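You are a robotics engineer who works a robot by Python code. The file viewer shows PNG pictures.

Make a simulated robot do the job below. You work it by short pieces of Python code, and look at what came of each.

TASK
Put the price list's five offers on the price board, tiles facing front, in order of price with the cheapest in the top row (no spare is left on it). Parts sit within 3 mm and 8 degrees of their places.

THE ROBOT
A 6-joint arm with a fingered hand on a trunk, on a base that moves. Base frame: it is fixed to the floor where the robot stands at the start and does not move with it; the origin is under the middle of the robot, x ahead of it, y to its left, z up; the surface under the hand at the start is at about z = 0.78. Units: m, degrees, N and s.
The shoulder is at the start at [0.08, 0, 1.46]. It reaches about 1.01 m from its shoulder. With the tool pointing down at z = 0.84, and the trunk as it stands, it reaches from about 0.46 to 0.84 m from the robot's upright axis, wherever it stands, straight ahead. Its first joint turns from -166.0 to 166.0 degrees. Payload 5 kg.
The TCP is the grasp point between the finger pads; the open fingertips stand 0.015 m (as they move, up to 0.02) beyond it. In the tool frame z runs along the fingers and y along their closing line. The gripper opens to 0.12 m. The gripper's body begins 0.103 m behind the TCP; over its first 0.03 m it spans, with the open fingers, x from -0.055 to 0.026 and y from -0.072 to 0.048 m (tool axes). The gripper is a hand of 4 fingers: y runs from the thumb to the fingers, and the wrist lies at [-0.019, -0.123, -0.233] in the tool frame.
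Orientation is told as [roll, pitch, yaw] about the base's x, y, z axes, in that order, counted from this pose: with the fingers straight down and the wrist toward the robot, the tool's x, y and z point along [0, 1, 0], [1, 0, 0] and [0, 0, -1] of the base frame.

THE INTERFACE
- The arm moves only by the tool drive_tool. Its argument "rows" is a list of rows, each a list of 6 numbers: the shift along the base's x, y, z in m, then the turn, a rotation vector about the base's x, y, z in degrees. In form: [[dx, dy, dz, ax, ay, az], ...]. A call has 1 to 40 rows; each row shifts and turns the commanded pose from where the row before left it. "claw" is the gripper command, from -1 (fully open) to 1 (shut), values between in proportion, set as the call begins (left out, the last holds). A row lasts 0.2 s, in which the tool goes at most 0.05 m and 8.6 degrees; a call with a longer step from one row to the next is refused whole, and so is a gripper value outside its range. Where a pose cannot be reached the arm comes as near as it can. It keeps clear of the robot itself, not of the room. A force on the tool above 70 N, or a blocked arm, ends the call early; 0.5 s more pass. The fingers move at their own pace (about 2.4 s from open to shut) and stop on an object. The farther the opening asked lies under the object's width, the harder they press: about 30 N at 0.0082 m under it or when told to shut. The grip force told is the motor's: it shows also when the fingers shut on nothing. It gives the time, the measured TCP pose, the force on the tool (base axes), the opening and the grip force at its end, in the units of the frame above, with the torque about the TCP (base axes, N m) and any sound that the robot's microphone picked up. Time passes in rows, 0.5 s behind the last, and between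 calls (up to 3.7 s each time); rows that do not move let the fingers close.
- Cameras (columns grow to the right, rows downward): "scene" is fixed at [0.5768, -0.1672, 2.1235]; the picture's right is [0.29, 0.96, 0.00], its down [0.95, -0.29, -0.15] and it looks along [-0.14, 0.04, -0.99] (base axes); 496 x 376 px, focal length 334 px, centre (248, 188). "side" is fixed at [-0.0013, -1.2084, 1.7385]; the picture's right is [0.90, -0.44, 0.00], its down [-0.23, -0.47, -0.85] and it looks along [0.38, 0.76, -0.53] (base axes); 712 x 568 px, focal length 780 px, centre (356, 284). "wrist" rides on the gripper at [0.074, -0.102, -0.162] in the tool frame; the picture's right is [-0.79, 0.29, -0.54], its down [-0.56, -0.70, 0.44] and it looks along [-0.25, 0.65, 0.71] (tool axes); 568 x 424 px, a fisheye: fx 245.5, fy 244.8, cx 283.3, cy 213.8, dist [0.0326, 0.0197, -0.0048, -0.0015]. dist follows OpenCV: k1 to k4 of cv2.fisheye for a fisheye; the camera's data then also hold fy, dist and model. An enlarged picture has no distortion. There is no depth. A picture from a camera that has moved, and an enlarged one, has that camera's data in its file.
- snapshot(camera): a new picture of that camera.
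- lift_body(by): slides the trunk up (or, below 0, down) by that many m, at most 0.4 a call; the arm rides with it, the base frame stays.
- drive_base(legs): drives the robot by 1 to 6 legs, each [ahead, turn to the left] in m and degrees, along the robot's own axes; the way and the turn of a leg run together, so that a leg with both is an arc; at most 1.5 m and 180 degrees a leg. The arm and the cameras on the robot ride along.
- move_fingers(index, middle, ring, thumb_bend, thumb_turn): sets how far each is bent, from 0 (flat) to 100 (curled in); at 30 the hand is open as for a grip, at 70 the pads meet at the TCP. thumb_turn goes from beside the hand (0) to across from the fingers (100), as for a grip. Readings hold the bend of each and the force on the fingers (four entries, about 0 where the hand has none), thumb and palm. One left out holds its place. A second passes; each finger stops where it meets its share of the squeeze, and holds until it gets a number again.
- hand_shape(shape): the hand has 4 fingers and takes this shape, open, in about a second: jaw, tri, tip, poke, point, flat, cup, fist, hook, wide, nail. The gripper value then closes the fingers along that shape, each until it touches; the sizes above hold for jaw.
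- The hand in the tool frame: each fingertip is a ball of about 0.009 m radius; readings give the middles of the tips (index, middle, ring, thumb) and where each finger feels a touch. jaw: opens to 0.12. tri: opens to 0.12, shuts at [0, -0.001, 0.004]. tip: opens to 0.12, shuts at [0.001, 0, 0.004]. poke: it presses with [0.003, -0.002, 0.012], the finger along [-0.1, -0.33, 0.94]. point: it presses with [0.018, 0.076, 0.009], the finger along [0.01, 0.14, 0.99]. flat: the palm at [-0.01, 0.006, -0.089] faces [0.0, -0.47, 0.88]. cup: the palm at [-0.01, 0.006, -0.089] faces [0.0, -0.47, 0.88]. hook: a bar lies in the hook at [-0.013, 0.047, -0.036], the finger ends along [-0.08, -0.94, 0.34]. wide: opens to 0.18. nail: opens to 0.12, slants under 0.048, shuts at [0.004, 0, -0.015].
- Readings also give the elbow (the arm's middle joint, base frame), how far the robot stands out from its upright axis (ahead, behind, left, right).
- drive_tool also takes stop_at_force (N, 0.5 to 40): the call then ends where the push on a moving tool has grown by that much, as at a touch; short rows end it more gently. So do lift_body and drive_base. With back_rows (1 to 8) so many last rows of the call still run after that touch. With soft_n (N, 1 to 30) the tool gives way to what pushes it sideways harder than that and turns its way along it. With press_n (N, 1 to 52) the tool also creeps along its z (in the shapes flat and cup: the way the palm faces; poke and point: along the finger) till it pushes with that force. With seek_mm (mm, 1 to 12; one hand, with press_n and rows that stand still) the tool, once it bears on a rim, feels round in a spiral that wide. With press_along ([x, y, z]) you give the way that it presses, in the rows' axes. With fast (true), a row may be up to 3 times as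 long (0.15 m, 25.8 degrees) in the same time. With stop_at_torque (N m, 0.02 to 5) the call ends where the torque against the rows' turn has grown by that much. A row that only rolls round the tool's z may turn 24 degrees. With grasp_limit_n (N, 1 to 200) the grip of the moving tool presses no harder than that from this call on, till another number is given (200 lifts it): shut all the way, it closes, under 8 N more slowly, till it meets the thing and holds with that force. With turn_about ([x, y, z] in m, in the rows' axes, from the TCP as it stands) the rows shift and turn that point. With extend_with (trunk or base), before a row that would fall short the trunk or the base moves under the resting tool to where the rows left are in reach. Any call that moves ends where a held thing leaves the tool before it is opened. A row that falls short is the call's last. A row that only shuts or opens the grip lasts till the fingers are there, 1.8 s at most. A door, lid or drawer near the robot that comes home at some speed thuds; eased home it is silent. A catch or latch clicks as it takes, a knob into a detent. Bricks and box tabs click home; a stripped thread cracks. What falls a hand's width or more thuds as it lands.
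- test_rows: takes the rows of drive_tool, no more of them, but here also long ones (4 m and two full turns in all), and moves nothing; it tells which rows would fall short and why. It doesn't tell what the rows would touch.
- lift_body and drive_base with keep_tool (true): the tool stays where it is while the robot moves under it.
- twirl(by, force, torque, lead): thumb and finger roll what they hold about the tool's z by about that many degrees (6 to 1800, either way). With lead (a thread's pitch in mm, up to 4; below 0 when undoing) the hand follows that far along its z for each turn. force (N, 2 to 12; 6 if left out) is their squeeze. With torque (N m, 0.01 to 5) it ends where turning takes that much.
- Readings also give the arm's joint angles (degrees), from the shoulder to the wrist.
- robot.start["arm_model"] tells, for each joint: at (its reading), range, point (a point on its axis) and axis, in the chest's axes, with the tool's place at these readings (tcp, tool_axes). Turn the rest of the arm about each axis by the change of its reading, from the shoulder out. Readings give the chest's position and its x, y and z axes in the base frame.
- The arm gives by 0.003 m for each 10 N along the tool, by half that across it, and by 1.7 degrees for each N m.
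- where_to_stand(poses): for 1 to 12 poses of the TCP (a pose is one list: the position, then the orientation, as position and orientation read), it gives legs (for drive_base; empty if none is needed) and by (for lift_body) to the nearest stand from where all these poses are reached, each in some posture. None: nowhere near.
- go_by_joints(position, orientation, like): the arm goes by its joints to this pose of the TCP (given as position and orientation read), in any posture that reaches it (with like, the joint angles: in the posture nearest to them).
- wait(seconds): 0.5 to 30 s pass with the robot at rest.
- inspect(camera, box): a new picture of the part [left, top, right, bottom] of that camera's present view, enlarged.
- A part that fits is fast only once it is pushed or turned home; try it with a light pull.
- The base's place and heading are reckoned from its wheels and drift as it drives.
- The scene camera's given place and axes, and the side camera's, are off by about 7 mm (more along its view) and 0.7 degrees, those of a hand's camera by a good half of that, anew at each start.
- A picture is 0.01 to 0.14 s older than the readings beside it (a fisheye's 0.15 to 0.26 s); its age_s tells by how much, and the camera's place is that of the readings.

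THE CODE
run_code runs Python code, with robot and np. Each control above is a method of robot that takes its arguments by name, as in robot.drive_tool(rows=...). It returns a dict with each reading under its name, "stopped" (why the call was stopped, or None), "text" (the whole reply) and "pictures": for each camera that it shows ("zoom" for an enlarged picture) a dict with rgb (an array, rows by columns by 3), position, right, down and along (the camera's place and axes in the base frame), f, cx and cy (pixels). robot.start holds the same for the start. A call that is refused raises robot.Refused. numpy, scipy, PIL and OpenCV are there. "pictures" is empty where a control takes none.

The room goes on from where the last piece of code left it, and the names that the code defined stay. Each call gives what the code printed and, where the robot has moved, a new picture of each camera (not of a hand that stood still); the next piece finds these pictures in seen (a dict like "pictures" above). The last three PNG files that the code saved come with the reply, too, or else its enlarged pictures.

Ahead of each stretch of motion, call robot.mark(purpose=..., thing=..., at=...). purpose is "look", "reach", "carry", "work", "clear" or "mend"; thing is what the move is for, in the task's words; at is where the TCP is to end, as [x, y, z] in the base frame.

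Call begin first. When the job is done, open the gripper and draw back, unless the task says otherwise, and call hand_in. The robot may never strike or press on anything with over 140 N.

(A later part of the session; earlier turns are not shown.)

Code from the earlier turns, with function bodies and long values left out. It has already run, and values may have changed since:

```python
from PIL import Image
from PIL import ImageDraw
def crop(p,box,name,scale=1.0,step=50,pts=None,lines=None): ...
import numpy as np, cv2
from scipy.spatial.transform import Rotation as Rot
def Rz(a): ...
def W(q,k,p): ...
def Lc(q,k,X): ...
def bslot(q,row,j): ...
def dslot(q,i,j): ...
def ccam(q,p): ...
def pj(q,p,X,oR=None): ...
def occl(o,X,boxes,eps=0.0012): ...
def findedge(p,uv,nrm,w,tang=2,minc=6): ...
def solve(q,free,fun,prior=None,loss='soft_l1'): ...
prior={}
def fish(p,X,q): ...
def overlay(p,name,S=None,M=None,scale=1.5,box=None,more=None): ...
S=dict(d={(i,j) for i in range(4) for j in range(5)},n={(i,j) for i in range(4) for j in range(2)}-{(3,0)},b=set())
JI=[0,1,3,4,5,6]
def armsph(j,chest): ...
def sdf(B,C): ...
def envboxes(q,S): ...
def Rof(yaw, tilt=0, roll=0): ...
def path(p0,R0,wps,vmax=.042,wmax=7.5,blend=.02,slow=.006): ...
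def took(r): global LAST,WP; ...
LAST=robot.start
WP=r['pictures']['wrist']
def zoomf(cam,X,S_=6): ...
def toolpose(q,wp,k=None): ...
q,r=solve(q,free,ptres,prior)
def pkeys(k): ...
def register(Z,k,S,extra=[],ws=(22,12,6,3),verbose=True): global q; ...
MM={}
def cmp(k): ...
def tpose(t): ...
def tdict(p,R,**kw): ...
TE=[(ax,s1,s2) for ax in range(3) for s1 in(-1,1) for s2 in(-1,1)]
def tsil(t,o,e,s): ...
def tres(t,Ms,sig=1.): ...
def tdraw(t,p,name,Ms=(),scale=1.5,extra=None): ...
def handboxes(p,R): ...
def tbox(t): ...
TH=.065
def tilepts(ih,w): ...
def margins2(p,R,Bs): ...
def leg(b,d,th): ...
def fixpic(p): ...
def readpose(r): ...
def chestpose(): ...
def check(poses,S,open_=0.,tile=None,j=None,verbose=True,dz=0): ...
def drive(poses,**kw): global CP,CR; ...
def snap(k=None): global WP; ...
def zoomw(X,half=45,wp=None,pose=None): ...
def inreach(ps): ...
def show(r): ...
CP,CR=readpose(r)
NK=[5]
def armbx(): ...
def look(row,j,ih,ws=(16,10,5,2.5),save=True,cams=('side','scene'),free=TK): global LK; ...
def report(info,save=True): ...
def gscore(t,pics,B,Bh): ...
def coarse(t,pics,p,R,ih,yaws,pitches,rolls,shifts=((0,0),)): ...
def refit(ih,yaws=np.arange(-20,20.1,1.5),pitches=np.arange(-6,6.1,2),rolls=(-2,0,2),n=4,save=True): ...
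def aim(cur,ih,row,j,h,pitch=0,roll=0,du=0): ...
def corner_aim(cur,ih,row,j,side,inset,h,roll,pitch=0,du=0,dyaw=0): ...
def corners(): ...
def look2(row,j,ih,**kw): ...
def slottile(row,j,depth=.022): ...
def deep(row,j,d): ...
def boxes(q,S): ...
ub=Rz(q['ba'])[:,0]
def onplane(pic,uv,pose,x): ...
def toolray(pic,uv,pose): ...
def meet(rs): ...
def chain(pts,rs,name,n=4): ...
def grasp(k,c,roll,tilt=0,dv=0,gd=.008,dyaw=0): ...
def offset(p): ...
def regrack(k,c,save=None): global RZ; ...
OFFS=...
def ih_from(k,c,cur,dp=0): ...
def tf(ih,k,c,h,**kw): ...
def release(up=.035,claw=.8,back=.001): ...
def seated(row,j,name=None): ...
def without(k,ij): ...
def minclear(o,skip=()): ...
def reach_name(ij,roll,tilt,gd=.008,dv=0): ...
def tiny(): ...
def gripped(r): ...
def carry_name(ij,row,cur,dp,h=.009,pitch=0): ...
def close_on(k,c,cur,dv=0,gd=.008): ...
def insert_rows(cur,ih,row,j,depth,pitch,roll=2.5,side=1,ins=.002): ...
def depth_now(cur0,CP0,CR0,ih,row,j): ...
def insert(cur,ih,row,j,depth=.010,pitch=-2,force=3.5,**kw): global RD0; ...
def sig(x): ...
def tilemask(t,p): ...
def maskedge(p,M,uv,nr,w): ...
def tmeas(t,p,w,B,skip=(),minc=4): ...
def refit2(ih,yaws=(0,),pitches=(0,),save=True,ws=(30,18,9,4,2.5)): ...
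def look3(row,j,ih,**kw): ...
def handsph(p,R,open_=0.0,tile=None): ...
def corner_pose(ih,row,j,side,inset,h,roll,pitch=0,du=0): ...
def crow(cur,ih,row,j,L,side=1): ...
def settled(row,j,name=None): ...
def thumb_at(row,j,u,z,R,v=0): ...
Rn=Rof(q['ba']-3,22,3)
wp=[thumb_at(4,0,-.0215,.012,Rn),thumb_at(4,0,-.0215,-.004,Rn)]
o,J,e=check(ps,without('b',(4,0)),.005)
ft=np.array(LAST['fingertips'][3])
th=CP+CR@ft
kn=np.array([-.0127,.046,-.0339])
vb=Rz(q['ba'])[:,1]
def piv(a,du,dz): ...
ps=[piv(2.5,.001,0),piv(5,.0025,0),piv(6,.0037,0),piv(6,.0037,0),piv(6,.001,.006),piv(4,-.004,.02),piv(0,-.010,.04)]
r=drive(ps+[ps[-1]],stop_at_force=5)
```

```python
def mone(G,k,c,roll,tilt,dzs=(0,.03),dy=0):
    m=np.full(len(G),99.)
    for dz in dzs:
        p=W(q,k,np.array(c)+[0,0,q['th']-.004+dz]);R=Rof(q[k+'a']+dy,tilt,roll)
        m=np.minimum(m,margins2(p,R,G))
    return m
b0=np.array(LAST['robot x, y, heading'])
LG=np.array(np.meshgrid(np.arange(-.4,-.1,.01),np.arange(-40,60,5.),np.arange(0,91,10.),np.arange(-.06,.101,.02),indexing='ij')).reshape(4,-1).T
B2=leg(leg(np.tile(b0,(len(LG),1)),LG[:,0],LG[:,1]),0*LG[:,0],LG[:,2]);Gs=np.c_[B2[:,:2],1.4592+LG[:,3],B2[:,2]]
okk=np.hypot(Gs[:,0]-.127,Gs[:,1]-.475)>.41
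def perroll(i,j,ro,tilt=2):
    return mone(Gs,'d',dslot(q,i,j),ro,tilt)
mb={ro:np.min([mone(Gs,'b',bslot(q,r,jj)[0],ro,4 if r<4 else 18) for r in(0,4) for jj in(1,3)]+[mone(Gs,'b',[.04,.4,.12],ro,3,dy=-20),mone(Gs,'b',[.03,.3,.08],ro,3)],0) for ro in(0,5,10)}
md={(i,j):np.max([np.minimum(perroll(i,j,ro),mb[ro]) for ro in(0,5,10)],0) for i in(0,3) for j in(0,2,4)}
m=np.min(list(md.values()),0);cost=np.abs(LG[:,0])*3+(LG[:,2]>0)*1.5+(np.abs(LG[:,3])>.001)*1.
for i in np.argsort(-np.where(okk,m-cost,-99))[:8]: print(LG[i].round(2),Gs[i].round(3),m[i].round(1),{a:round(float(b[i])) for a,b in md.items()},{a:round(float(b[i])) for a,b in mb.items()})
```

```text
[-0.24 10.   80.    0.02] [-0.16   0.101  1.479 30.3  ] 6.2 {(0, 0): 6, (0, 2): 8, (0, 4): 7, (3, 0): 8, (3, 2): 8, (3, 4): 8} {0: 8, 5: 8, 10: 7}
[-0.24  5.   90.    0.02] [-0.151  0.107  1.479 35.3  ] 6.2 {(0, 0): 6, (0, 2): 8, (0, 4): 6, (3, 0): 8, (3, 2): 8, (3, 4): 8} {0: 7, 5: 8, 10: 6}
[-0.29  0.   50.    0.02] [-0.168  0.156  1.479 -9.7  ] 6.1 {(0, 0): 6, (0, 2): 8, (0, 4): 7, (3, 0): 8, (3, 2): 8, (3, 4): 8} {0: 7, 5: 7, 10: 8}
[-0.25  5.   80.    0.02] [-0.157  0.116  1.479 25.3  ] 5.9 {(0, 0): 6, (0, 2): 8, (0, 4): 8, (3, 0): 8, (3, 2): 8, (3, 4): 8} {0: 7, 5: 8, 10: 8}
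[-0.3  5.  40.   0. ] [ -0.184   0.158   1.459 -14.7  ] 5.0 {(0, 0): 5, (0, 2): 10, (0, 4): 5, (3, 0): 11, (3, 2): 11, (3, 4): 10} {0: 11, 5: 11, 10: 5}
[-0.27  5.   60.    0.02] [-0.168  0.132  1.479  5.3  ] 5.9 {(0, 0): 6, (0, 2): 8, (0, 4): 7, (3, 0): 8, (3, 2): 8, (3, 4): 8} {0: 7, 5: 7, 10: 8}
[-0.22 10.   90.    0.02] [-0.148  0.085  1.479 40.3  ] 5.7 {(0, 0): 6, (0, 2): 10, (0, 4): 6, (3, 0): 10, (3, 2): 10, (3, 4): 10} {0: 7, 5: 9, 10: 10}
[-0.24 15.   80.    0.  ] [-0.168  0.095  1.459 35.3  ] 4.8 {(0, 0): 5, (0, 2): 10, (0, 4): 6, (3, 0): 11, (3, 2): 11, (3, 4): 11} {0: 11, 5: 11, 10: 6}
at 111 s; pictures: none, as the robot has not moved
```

```python
hd=np.radians(b0[2]);dv_=-.295*np.array([np.cos(hd),np.sin(hd),0])
c0,Rc=chestpose();o=armsph(np.array(LAST['joint angles'])[JI],np.zeros(3));sp=[(c0+Rc@c,r_,n) for c,r_,n in o]+handsph(CP,CR,.005);Cc=np.array([x[0] for x in sp]);rr=np.array([x[1] for x in sp])
print([round(float((sdf(envboxes(q,S),Cc+dv_*s).min(0)-rr).min()),3) for s in np.linspace(0,1,11)])
THING='digit tiles';robot.mark(purpose='reach',thing='digit tile 8',at=[float(x) for x in W(q,'d',dslot(q,0,1)+[0,0,.1])])
r=robot.drive_base(legs=[[-.295,0]]);print(r['stopped'],r['robot x, y, heading']);CP,CR=readpose(r);took(r)
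if not r['stopped']:
    r=robot.drive_base(legs=[[0,50]],keep_tool=True);print(r['stopped'],r['robot x, y, heading']);CP,CR=readpose(r);took(r);show(r)
```

```text
[0.017, 0.021, 0.026, 0.03, 0.045, 0.058, 0.075, 0.097, 0.123, 0.149, 0.177]
None [-0.1609, 0.1557, -59.7]
None [-0.1641, 0.151, -9.3]
{'clock': 121.1, 'stopped': None, 'position': [0.379, 0.4001, 1.1049], 'orientation': [3.7, -21.7, 18.9], 'force': [0.5, -0.9, 0.8], 'finger forces': [0.1, 0.0, 0.0, 0.0, 0.1, 0.0]} tips [0.0033, 0.0147, 0.0051] [-0.0005, -0.0158, 0.0041] touch None j [-39.0, 4.0, 0.0, 131.9, -6.5, -77.5, 9.3] chest 1.4601
at 121 s; pictures: scene, wrist, side
```

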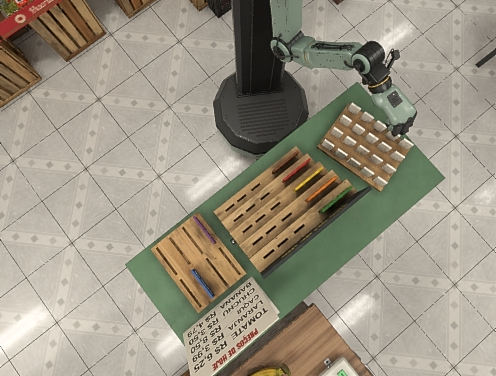

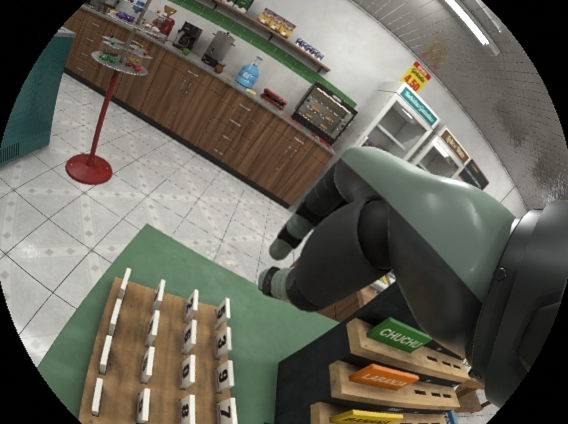

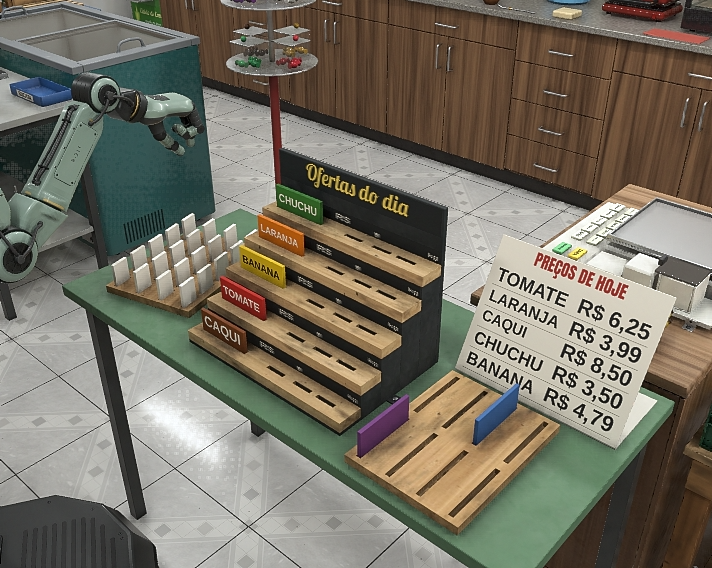

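```python
r=took(robot.hand_shape(shape='tri'));SHAPE='tri';PC=np.array([0.,-.001,.004]);OFFS.clear()
NK[0]+=1;k='p%d'%NK[0];snap(k)
for n in pkeys(k): prior[n]=(0,.008 if '_t' in n else 1.)
Z=[zoomw(W(q,'d',x),45,pose=k) for x in([.03,.2,0],[.16,.2,0],[.03,.08,0],[.16,.08,0])]+[zoomw(W(q,'b',x),45,pose=k) for x in([.22,.4,.2],[.2,.15,.15],[.13,.38,.1])]
MM[k]=register(Z,k,S,ws=(40,25,12,6,3));cmp(k);overlay(Z[1],'b.png',S,scale=1)
def faces(name,only=None):
    out=Image.new('RGB',(5*110,4*140));d=ImageDraw.Draw(out)
    for i in range(4):
        for j in range(5):
            if (i,j) not in S['d']: continue
            c=dslot(q,i,j)+[-.004,0,0];X=W(q,'d',c+[0,0,.03]);uv=fish(WP,X,q)
            if not(3<uv[0]<565 and 3<uv[1]<421): continue
            z=zoomw(X,36,pose='p%d'%NK[0]);P4=pj(q,z,W(q,'d',c+np.array([[0,.025,.058],[0,-.025,.058],[0,-.025,-.002],[0,.025,-.002]])))
            Hm=cv2.getPerspectiveTransform(P4.astype(np.float32),np.array([[0,0],[100,0],[100,120],[0,120]],np.float32))
            out.paste(Image.fromarray(cv2.warpPerspective(np.asarray(z['rgb']).astype(np.uint8),Hm,(100,120))),((4-j)*110,(3-i)*140+15));d.text(((4-j)*110,(3-i)*140),str((i,j)))
    out.resize((825,840)).save(name)
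faces('a.png')
for ij in((0,0),(3,0),(1,2)):
    t=tdict(W(q,'d',dslot(q,*ij)+[0,0,q['th']]),Rz(q['da']),tt=.008,w=.042,h=TH,rb=.0009);F=[zoomf(cn,tbox(t)[0]) for cn in('side','scene')]
    Bx=envboxes(q,without('d',ij))
    def tm(t,p,w):
        o,Rc=ccam(q,p);out=[]
        for e in range(12):
            L=[t['tt'],t['w'],t['h']][TE[e][0]]
            if L<.02: continue
            s=np.linspace(.1,.9,14);X,d,sil=tsil(t,o,e,s)
            if not sil: continue
            ok=~occl(o,X,Bx,.0005);X,s=X[ok],s[ok]
            if len(s)==0: continue
            uv=pj(q,p,X);tg=pj(q,p,X+d*.001)-uv;tg/=np.linalg.norm(tg,axis=1)[:,None];nr=np.stack([-tg[:,1],tg[:,0]],1);off,ok,g=findedge(p,uv,nr,w)
            if ok.any(): out.append(dict(p=p,oR=(o,Rc),e=e,s=s[ok],uv=(uv+nr*off[:,None])[ok],nr=nr[ok]))
        return out
    for w in(4,2.5,2):
        Ms=sum([tm(t,p,w) for p in F],[]);t,r_=solve(t,['x','y','z','w'],lambda tt:tres(tt,Ms,.6),loss='cauchy')
    print(ij,((Lc(q,'d',tpose(t)[0])-dslot(q,*ij))*1000).round(1),round(t['w'],4))
```

```text
p24 n 232 inl 0.98 med 0.19 corr [ 0.53  3.07 -0.21 -0.03 -0.   -0.24]
p24 true [0.3773 0.4012 1.1041] true-cmd [-0.8  1.  -0.8] [-0.13  0.12 -0.1 ]
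(0, 0) [-0.   0.5 54. ] 0.0436
(3, 0) [ 0.1  0.4 54. ] 0.0438
(1, 2) [ 0.1  0.2 54. ] 0.0436
at 122 s; pictures: scene, wrist, side, b.png, a.png
```

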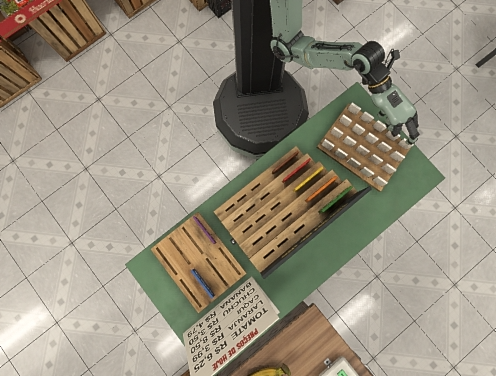

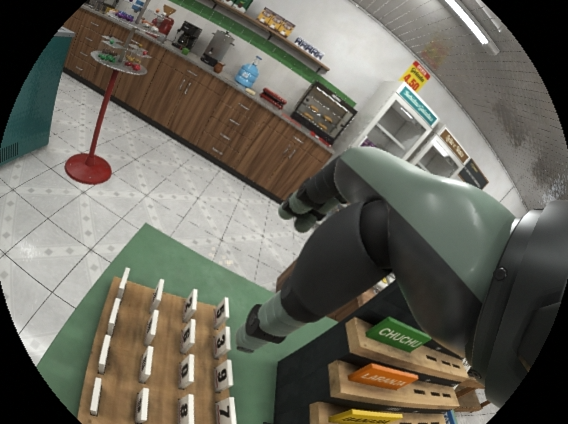

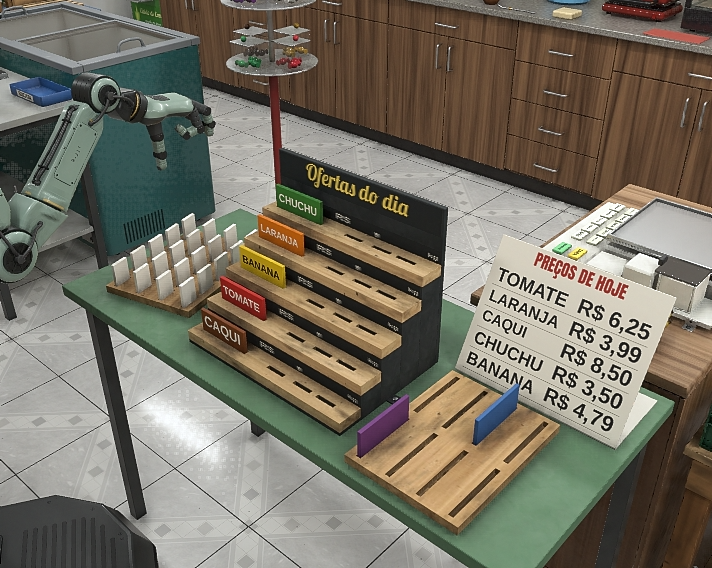

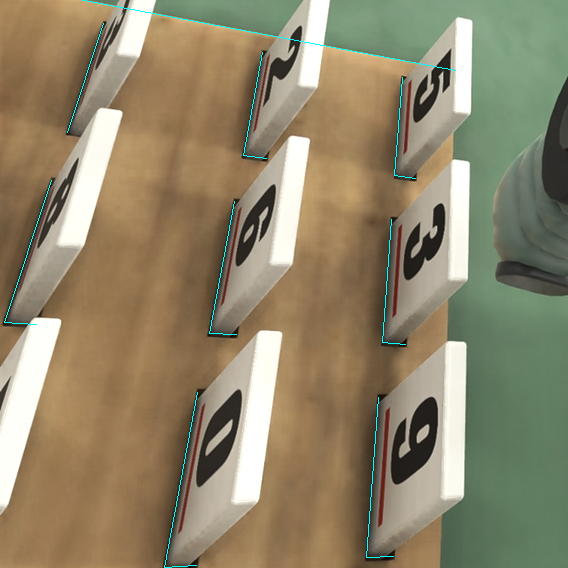

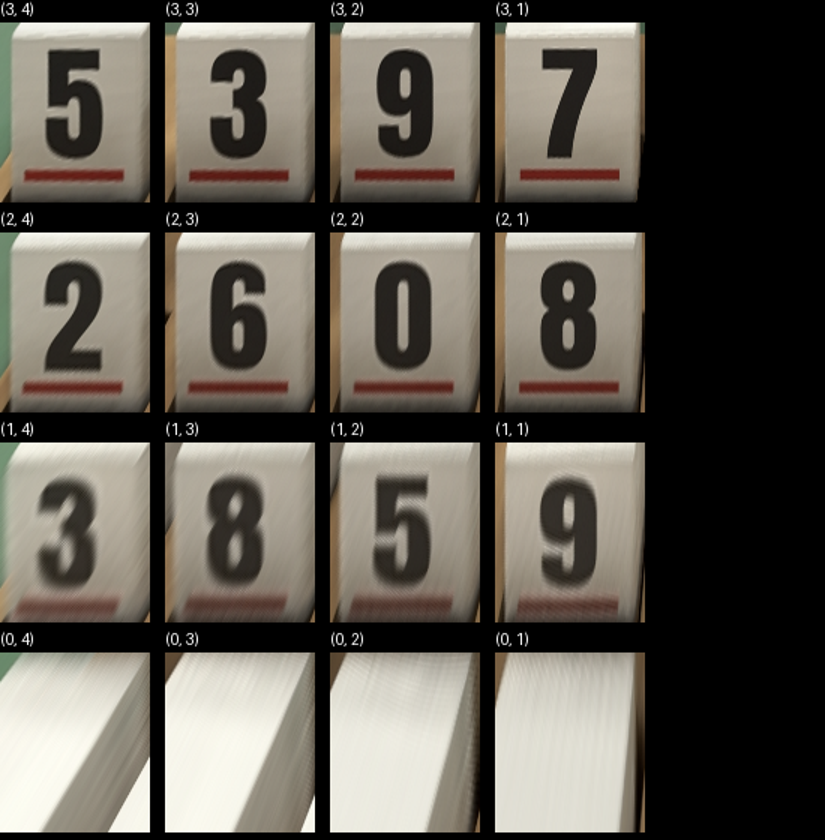

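```python
q['dw']=.0438;OFFS.append((CP.copy(),toolpose(q,WP,k)[0]-CP))
DIG={(3,4):5,(3,3):3,(3,2):9,(3,1):7,(2,4):2,(2,3):6,(2,2):0,(2,1):8,(1,4):3,(1,3):8,(1,2):5,(1,1):9}
ud=Rz(q['da'])
def jok(J): return J[:,4].min()>-113.5 and J[:,2].min()>16 and J[:,2].max()<145
def reach_digit(ij,roll=0,tilt=2,gd=.0075,dyaw=0,pre=None):
    pg,Rg=grasp('d',dslot(q,*ij),roll,tilt,0,gd,dyaw);pc=pg-offset(pg);c=Lc(q,'b',CP);wp=[]
    if pre is not None: wp=list(pre)
    elif c[1]<.3:
        z=c[2]+.015;u=c[0]-.012
        wp=[(W(q,'b',[u,c[1]+.05,z]),Rof(q['ba']-3,2,roll)),(W(q,'b',[min(u,.12),.47,max(min(z,.235),.115)]),Rof(-12,0,roll))]
    wp+=[(pc+[0,0,.05],Rof(q['da']+dyaw+3,tilt-2,roll)),(pc+[0,0,.018],Rg),(pc,Rg)]
    ps=path(CP,CR,wp,blend=.02);o,J,e=check(ps,without('d',ij),.01);return ps,pg,minclear(o)>.008 and jok(J) and e<1e-3
ps,pg,ok=reach_digit((2,1));print([((Lc(q,'d',p+R@PC)-dslot(q,2,1))*1000).round(1).tolist() for p,R in ps[-5:]])
if ok and inreach(ps):
    THING='digit tile 8';robot.mark(purpose='reach',thing=THING,at=[float(x) for x in pg])
    r=drive(ps+[ps[-1]]*2,claw=.57);show(r);cur=regrack('d',dslot(q,2,1));faces('a.png')
```

```text
16 rows; clear {'upper': (0.27, 12), 'elbow': (0.26, 13), 'fore': (0.16, 15), 'wrist': (0.153, 15), 'palm': (0.086, 15), 'cam': (0.145, 15), 'index': (0.022, 15), 'thumb': (0.022, 15), 'curl': (0.033, 15), 'mid': (0.017, 15)} 
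 jmin [ -53.    2.   90.  -40. -106.   11.] jmax [-39.   9. 131.  -8. -77.  90.] ikerr 0.0
[[0.6, 4.5, 109.8], [1.1, 0.2, 89.4], [1.2, 0.0, 68.0], [1.3, 0.0, 53.9], [1.3, 0.0, 47.3]]
{'clock': 125.8, 'stopped': None, 'position': [0.323, 0.3489, 0.8491], 'orientation': [0.2, -1.8, -53.6], 'force': [0.1, -0.2, -0.8], 'finger forces': [0.1, 0.0, 0.0, 0.0, 0.0, 0.0]} tips [0.0111, 0.0216, 0.0053] [-0.0004, -0.0228, 0.0033] touch None j [-52.9, 8.3, 0.0, 90.7, -39.4, -101.5, 90.1] chest 1.4601
p25 n 99 inl 0.98 med 0.19 corr [-1.98  1.74 -1.53 -0.12  0.23 -0.25]
 pinch-slot mm [-1.4 -1.3 -7.1] true-cmd [-2.7  1.4 -0.4] [0.19 0.04 0.03]
at 126 s; pictures: scene, wrist, side, a.png
```

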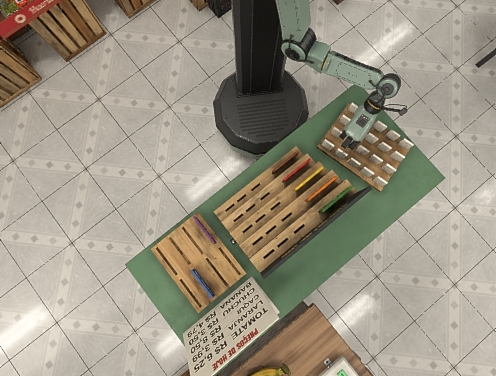

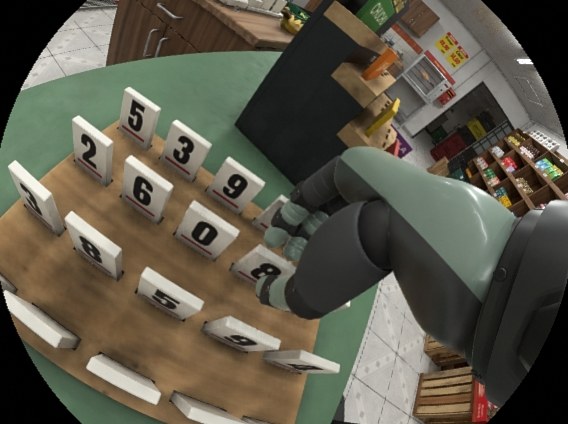

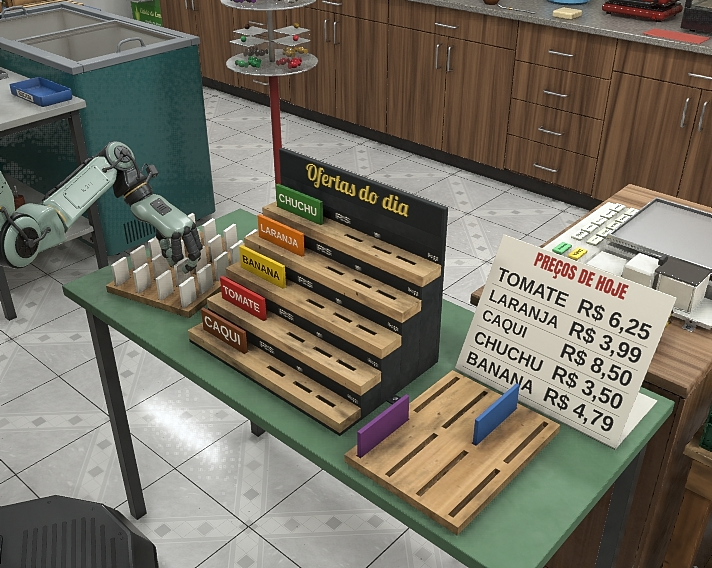

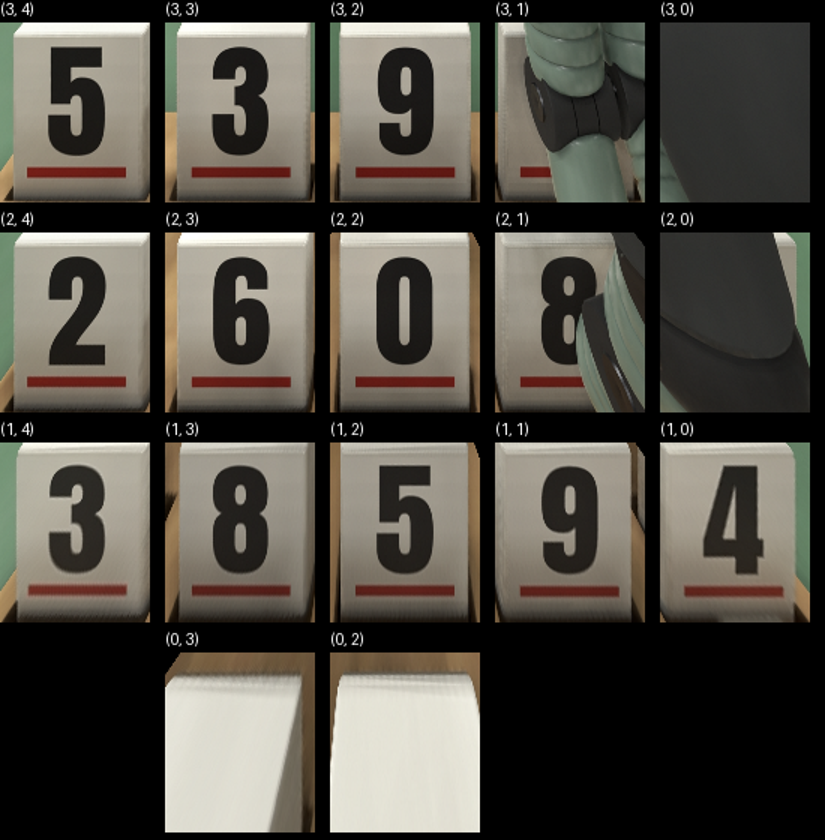

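```python
DIG[(1,0)]=4
def carry_digit(ij,row,j,cur,dp=.5,h=.006,pitch=-1.5,roll=4,inset=.002):
    ihp=ih_from('d',dslot(q,*ij),cur,dp);c=bslot(q,row,j)[0];S['d'].discard(ij)
    end=corner_pose(ihp,row,j,1,inset,h,roll,pitch);u=c[0]-.022
    p1=CP+[0,0,.078];R1=Rot.from_rotvec(Rot.from_matrix(tf(ihp,'b',c,0)[1]@CR.T).as_rotvec()*.12).as_matrix()@CR
    wp=[(CP+[0,0,.025],CR),(p1,R1),tf(ihp,'b',[min(u,.13),.46,max(c[2],.0)],.078,dyaw=-28,pitch=pitch),tf(ihp,'b',[u,.29,c[2]],.08,dyaw=-3,pitch=pitch)]
    if j==3: wp.append(tf(ihp,'b',[u+.01,c[1]+.06,c[2]],.078,pitch=pitch))
    wp+=[(end[0]+[0,0,.055 if j>1 else .045]-ub*.005+vb*(.0 if j>1 else .008),end[1]),end]
    ps=path(CP,CR,wp,blend=.022);o,J,e=check(ps[3:-1],S,0,tilepts(ihp,.044));return ps,ihp,minclear(o)>.007 and jok(J) and e<1e-3
cur=close_on('d',dslot(q,2,1),cur,0,.0075)
ps,ihp,ok=carry_digit((2,1),0,1,cur);print([((p-CP)@ud*1000).round(1).tolist() for p,R in ps[:5]])
if gripped(LAST) and ok and inreach(ps):
    robot.mark(purpose='carry',thing=THING,at=[float(x) for x in ps[-1][0]-[0,0,.016]])
    r=drive(ps+[ps[-1]]*2);show(r)
    cur,ih=look3(0,1,ihp);OFFS.append((CP.copy(),cur[0]-CP))
```

```text
{'clock': 127.3, 'stopped': None, 'position': [0.3239, 0.3472, 0.8492], 'orientation': [0.2, -1.8, -53.6], 'force': [0.0, -0.3, -0.1], 'finger forces': [6.7, 6.2, 0.0, 0.0, 12.5, 0.0]} tips [0.0116, 0.0085, 0.0043] [0.0008, -0.0137, 0.0032] touch [[0.0114, 0.0031, 0.0049], [-0.0121, 0.0028, 0.0033], None, [-0.0007, -0.0046, 0.002]] j [-52.7, 8.3, 0.0, 90.7, -39.4, -101.3, 89.9] chest 1.4601
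15 rows; clear {'upper': (0.273, 0), 'elbow': (0.263, 0), 'fore': (0.206, 0), 'wrist': (0.225, 0), 'palm': (0.084, 14), 'cam': (0.196, 14), 'index': (0.02, 14), 'thumb': (0.036, 14), 'curl': (0.059, 14), 'mid': (0.02, 14), 'tile': (0.013, 14)} 
 jmin [ -52.  -19.   96.  -41. -105.  -59.] jmax [ 28.   8. 134.  33. -75.  75.] ikerr 0.0
[[0.0, 0.0, 6.8], [0.0, 0.0, 21.4], [0.0, -0.0, 43.7], [1.5, -2.0, 72.0], [18.1, -24.4, 81.7]]
would fall short: row 9, 10, 11, 12, 13, 14, 15, 16, 17, 18, 19 (row 9: the arm would meet the robot's body; short by 0.029 m and 6.0 degrees; another posture of the arm reaches the last pose; with extend_with the robot looks for a place from which the rows are in reach)
at 127 s; pictures: scene, wrist, side
```

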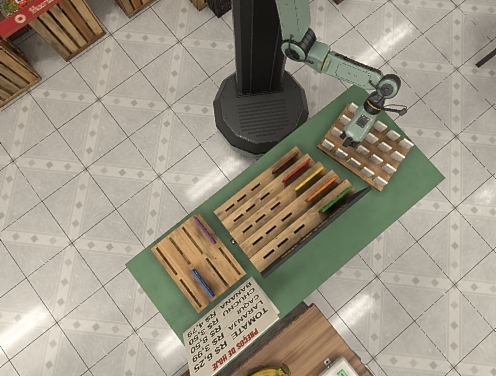

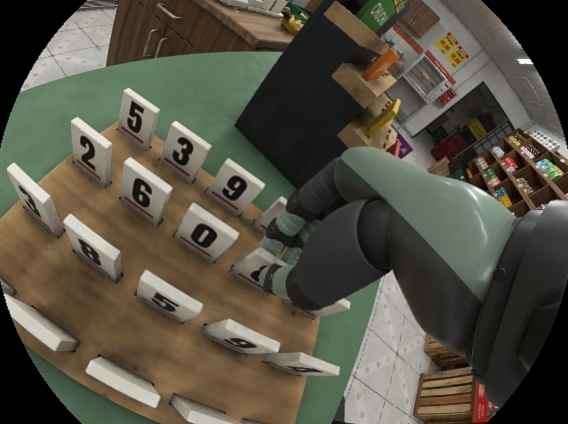

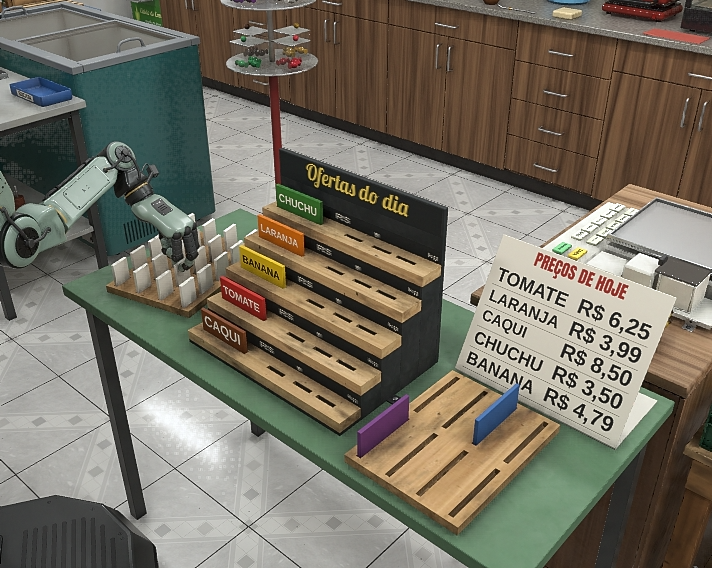

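```python
def jok(J): return J[:,4].min()>-113.5 and J[:,2].min()>16 and J[:,2].max()<145 and J[:,1].min()>-14.5
def carry_digit(ij,row,j,cur,dp=.5,h=.006,pitch=-1.5,roll=4,inset=.002):
    ihp=ih_from('d',dslot(q,*ij),cur,dp);c=bslot(q,row,j)[0];S['d'].discard(ij)
    end=corner_pose(ihp,row,j,1,inset,h,roll,pitch);u=max(c[0]-.022,.05);zt=max(c[2],.045)
    p1=CP+[0,0,.08];R1=Rot.from_rotvec(Rot.from_matrix(tf(ihp,'b',c,0)[1]@CR.T).as_rotvec()*.12).as_matrix()@CR
    wp=[(CP+[0,0,.025],CR),(p1,R1),tf(ihp,'b',[min(u,.15),.46,zt],.076,dyaw=-32,pitch=pitch),tf(ihp,'b',[u,.29,zt],.078,dyaw=-6,pitch=pitch)]
    if j==3 and row>0: wp.append(tf(ihp,'b',[u+.01,c[1]+.06,c[2]],.078,pitch=pitch))
    wp+=[(end[0]+[0,0,.07 if j>1 else .05]-ub*.005*(row>0)+vb*(.0 if j>1 else .008),end[1]),end]
    ps=path(CP,CR,wp,blend=.022);o,J,e=check(ps[3:-1],S,0,tilepts(ihp,.044));return ps,ihp,minclear(o)>.007 and jok(J) and e<1e-3
ps,ihp,ok=carry_digit((2,1),0,1,cur)
if gripped(LAST) and ok and inreach(ps):
    robot.mark(purpose='carry',thing=THING,at=[float(x) for x in ps[-1][0]-[0,0,.016]])
    r=drive(ps+[ps[-1]]*2);show(r)
    cur,ih=look3(0,1,ihp);OFFS.append((CP.copy(),cur[0]-CP))
```

```text
15 rows; clear {'upper': (0.273, 0), 'elbow': (0.263, 0), 'fore': (0.206, 0), 'wrist': (0.227, 0), 'palm': (0.084, 14), 'cam': (0.196, 14), 'index': (0.019, 14), 'thumb': (0.036, 14), 'curl': (0.058, 14), 'mid': (0.019, 14), 'tile': (0.013, 14)} 
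 jmin [ -52.  -10.   96.  -41. -106.  -59.] jmax [ 28.   9. 135.  33. -80.  75.] ikerr 0.0
{'clock': 131.8, 'stopped': None, 'position': [0.3868, -0.0721, 0.8805], 'orientation': [-4.2, -3.7, 21.6], 'force': [-0.4, 0.0, 0.6], 'finger forces': [7.1, 6.2, 0.0, 0.0, 13.1, 0.1]} tips [0.0114, 0.0074, 0.0044] [0.0008, -0.0137, 0.0032] touch [[0.0107, 0.0018, 0.0039], [-0.011, 0.0023, 0.004], None, [0.0003, -0.0056, 0.0028]] j [28.0, 8.2, 0.0, 95.4, 32.5, -78.5, -59.4] chest 1.4601
p26 n 58 inl 0.98 med 0.1 corr [-0.2   1.16 -0.37  0.14 -0.07 -0.13]
 fit {'n': 90, 'inl': 1.0, 'med': 0.09, 'sd': array([0.15, 0.03, 0.08, 0.08, 0.16, 0.12])} per cam [41, 49]
 bottom-slot mm [-3.7 -4.3  7.7] rpy [-4.17  0.33  0.02] | in hand [ 1.3 -1.3 -3.1] [-0.1  3.9  0.5] | true-cmd [-2.3 -1.1 -0.4]
  corner 1 [-3.7 -4.3  6.1]  corner -1 [-3.7 -4.2  9.3]
at 132 s; pictures: scene, wrist, side, look.png
```

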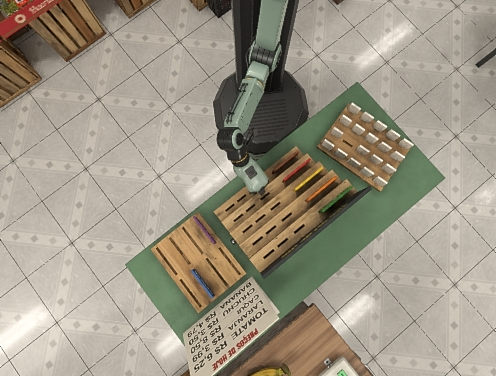

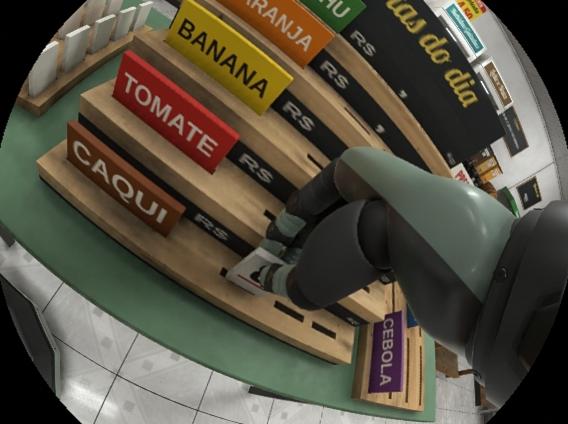

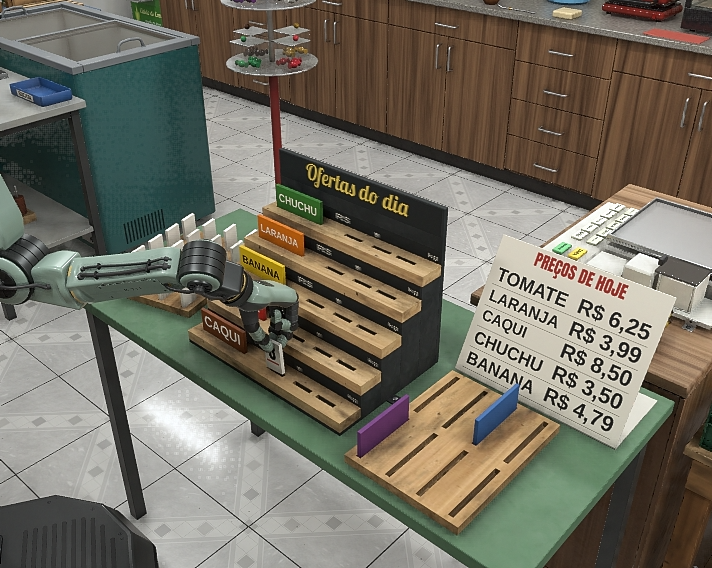

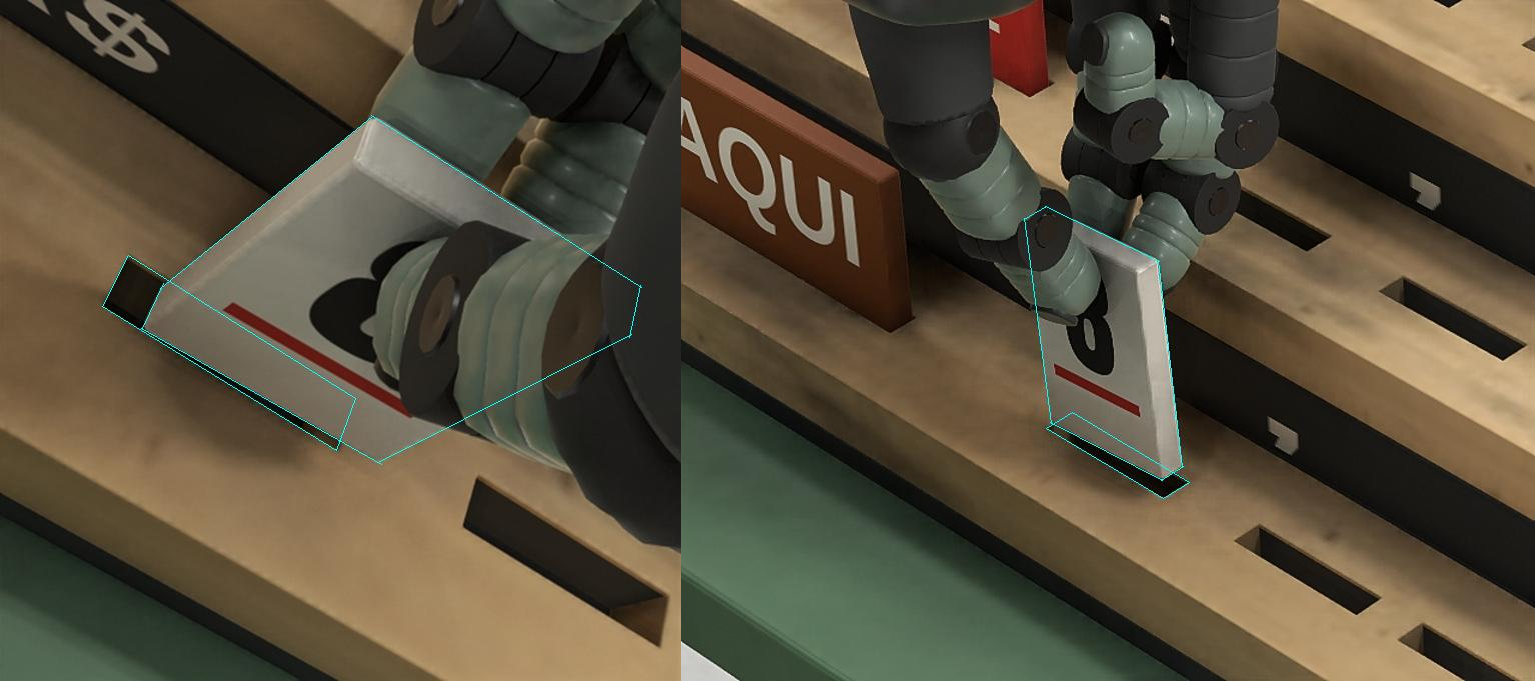

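```python
def insert_rows(cur,ih,row,j,depth,pitch,roll=4,side=1,ins=.002):
    L=[(ins,.0035,roll,pitch),(ins,.001,roll,pitch),(ins*.5,-.0018,roll,pitch),(-.0002,-.0028,roll*.5,pitch),(0,-.005,0,pitch),(0,-depth,0,pitch)]
    return crow(cur,ih,row,j,L,side)
d=insert(cur,ih,0,1,.010,-1,3)
z=zoomf('side',CP-[0,0,.02]);crop(z,(0,0,712,568),'a.png',1.,0)
```

```text
{'clock': 133.4, 'stopped': None, 'position': [0.3882, -0.0716, 0.8615], 'orientation': [0.1, -5.0, 21.6], 'force': [0.8, -1.3, -0.1], 'finger forces': [7.0, 6.3, 0.0, 0.0, 13.1, 0.1]} tips [0.0114, 0.0074, 0.0044] [0.0008, -0.0137, 0.0032] touch [[0.0107, 0.0018, 0.004], [-0.0107, 0.0015, 0.0032], None, [-0.0001, -0.0059, 0.0028]] j [29.5, 9.9, 0.0, 89.5, 36.5, -78.2, -61.0] chest 1.4601
 bottom now [ -0.7   0.2 -11.4]
at 133 s; pictures: scene, wrist, side, a.png
```

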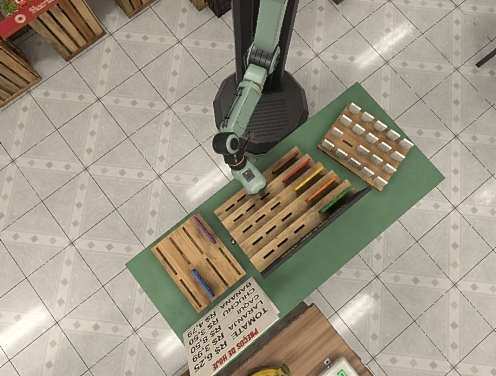

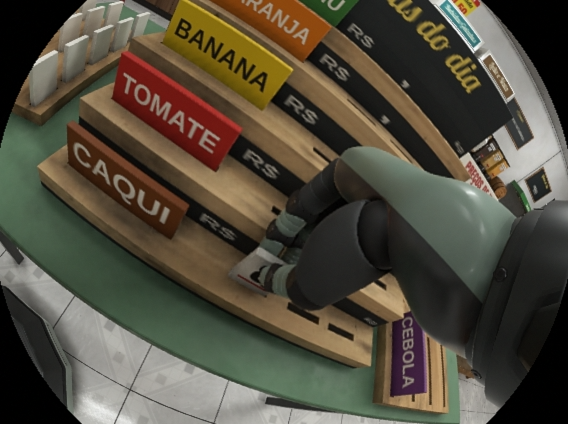

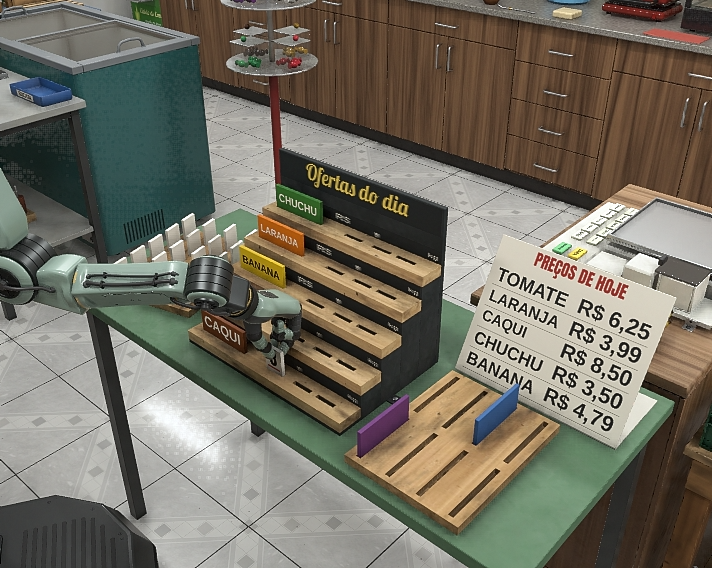

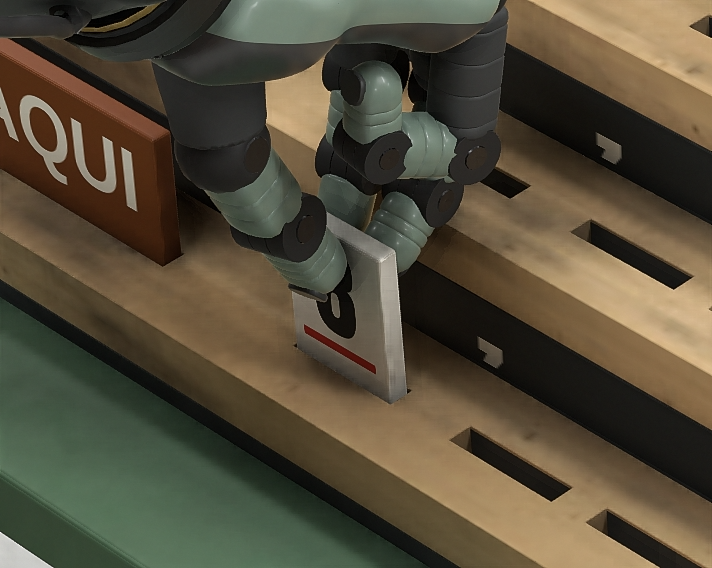

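```python
def reach_digit(ij,roll=0,tilt=2,gd=.0075,dyaw=0,pre=None):
    pg,Rg=grasp('d',dslot(q,*ij),roll,tilt,0,gd,dyaw);pc=pg-offset(pg);c=Lc(q,'b',CP);wp=[]
    if pre is not None: wp=list(pre)
    elif c[1]<.3:
        z=max(c[2]+.012,.145);u=max(c[0]-.015,.055)
        wp=[(W(q,'b',[u,c[1]+.06,z]),Rof(q['ba']-4,2,roll)),(W(q,'b',[u,.33,z]),Rof(q['ba']-14,2,roll)),(W(q,'b',[min(u,.14),.48,min(z,.235)]),Rof(-18,0,roll))]
    wp+=[(pc+[0,0,.05],Rof(q['da']+dyaw+3,tilt-2,roll)),(pc+[0,0,.018],Rg),(pc,Rg)]
    ps=path(CP,CR,wp,blend=.022);o,J,e=check(ps,without('d',ij),.01);return ps,pg,minclear(o)>.008 and jok(J) and e<1e-3
def finish(row,j):
    release(up=.03);S['b'].add((row,j));return settled(row,j,'a.png')
def goto_digit(ij,**kw):
    global THING,cur
    ps,pg,ok=reach_digit(ij,**kw)
    if ok and inreach(ps):
        THING='digit tile %d'%DIG[ij];robot.mark(purpose='reach',thing=THING,at=[float(x) for x in pg])
        r=drive(ps+[ps[-1]]*2,claw=.57);show(r);cur=regrack('d',dslot(q,*ij));return not r['stopped']
    print('not run');return False
x=finish(0,1)
if abs(x['la'])<2.5 and goto_digit((1,2)): faces('b.png')
```

```text
{'clock': 135.6, 'stopped': None, 'position': [0.3854, -0.0704, 0.8918], 'orientation': [0.0, -5.1, 21.6], 'force': [-0.5, 0.5, 0.7], 'finger forces': [0.1, 0.0, 0.0, 0.0, 0.0, 0.1]} tips [0.0122, 0.0147, 0.0059] [0.0002, -0.0162, 0.0025] touch None j [29.6, 10.0, 0.0, 94.5, 36.0, -82.2, -58.1] chest 1.4601
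[]
 tile (0, 1) u,v 0.0 -0.2 depth 14.9 lean -0.0 yaw -0.7 [50, 0] 0.08
19 rows; clear {'upper': (0.247, 18), 'elbow': (0.239, 17), 'fore': (0.161, 18), 'wrist': (0.167, 18), 'palm': (0.086, 18), 'cam': (0.15, 18), 'index': (0.021, 18), 'thumb': (0.023, 0), 'curl': (0.033, 18), 'mid': (0.015, 18)} 
 jmin [ -59.  -10.   74.  -39. -106.  -56.] jmax [ 29.  20. 129.  35. -81.  98.] ikerr 0.0
{'clock': 140.0, 'stopped': None, 'position': [0.3383, 0.4365, 0.8485], 'orientation': [-0.2, -1.8, -53.7], 'force': [-0.4, -0.2, 0.7], 'finger forces': [0.0, 0.0, 0.0, 0.1, 0.0, 0.0]} tips [0.0114, 0.0212, 0.0049] [0.0001, -0.023, 0.0028] touch None j [-58.8, 19.5, 0.0, 75.0, -38.6, -101.9, 97.5] chest 1.4601
p27 n 84 inl 0.98 med 0.17 corr [ 0.7   1.75 -0.75 -0.05  0.04 -0.2 ]
 pinch-slot mm [ 2.   0.5 -7.6] true-cmd [-1.  -0.  -0.5] [0.12 0.13 0.03]
at 140 s; pictures: scene, wrist, side, a.png, b.png
```

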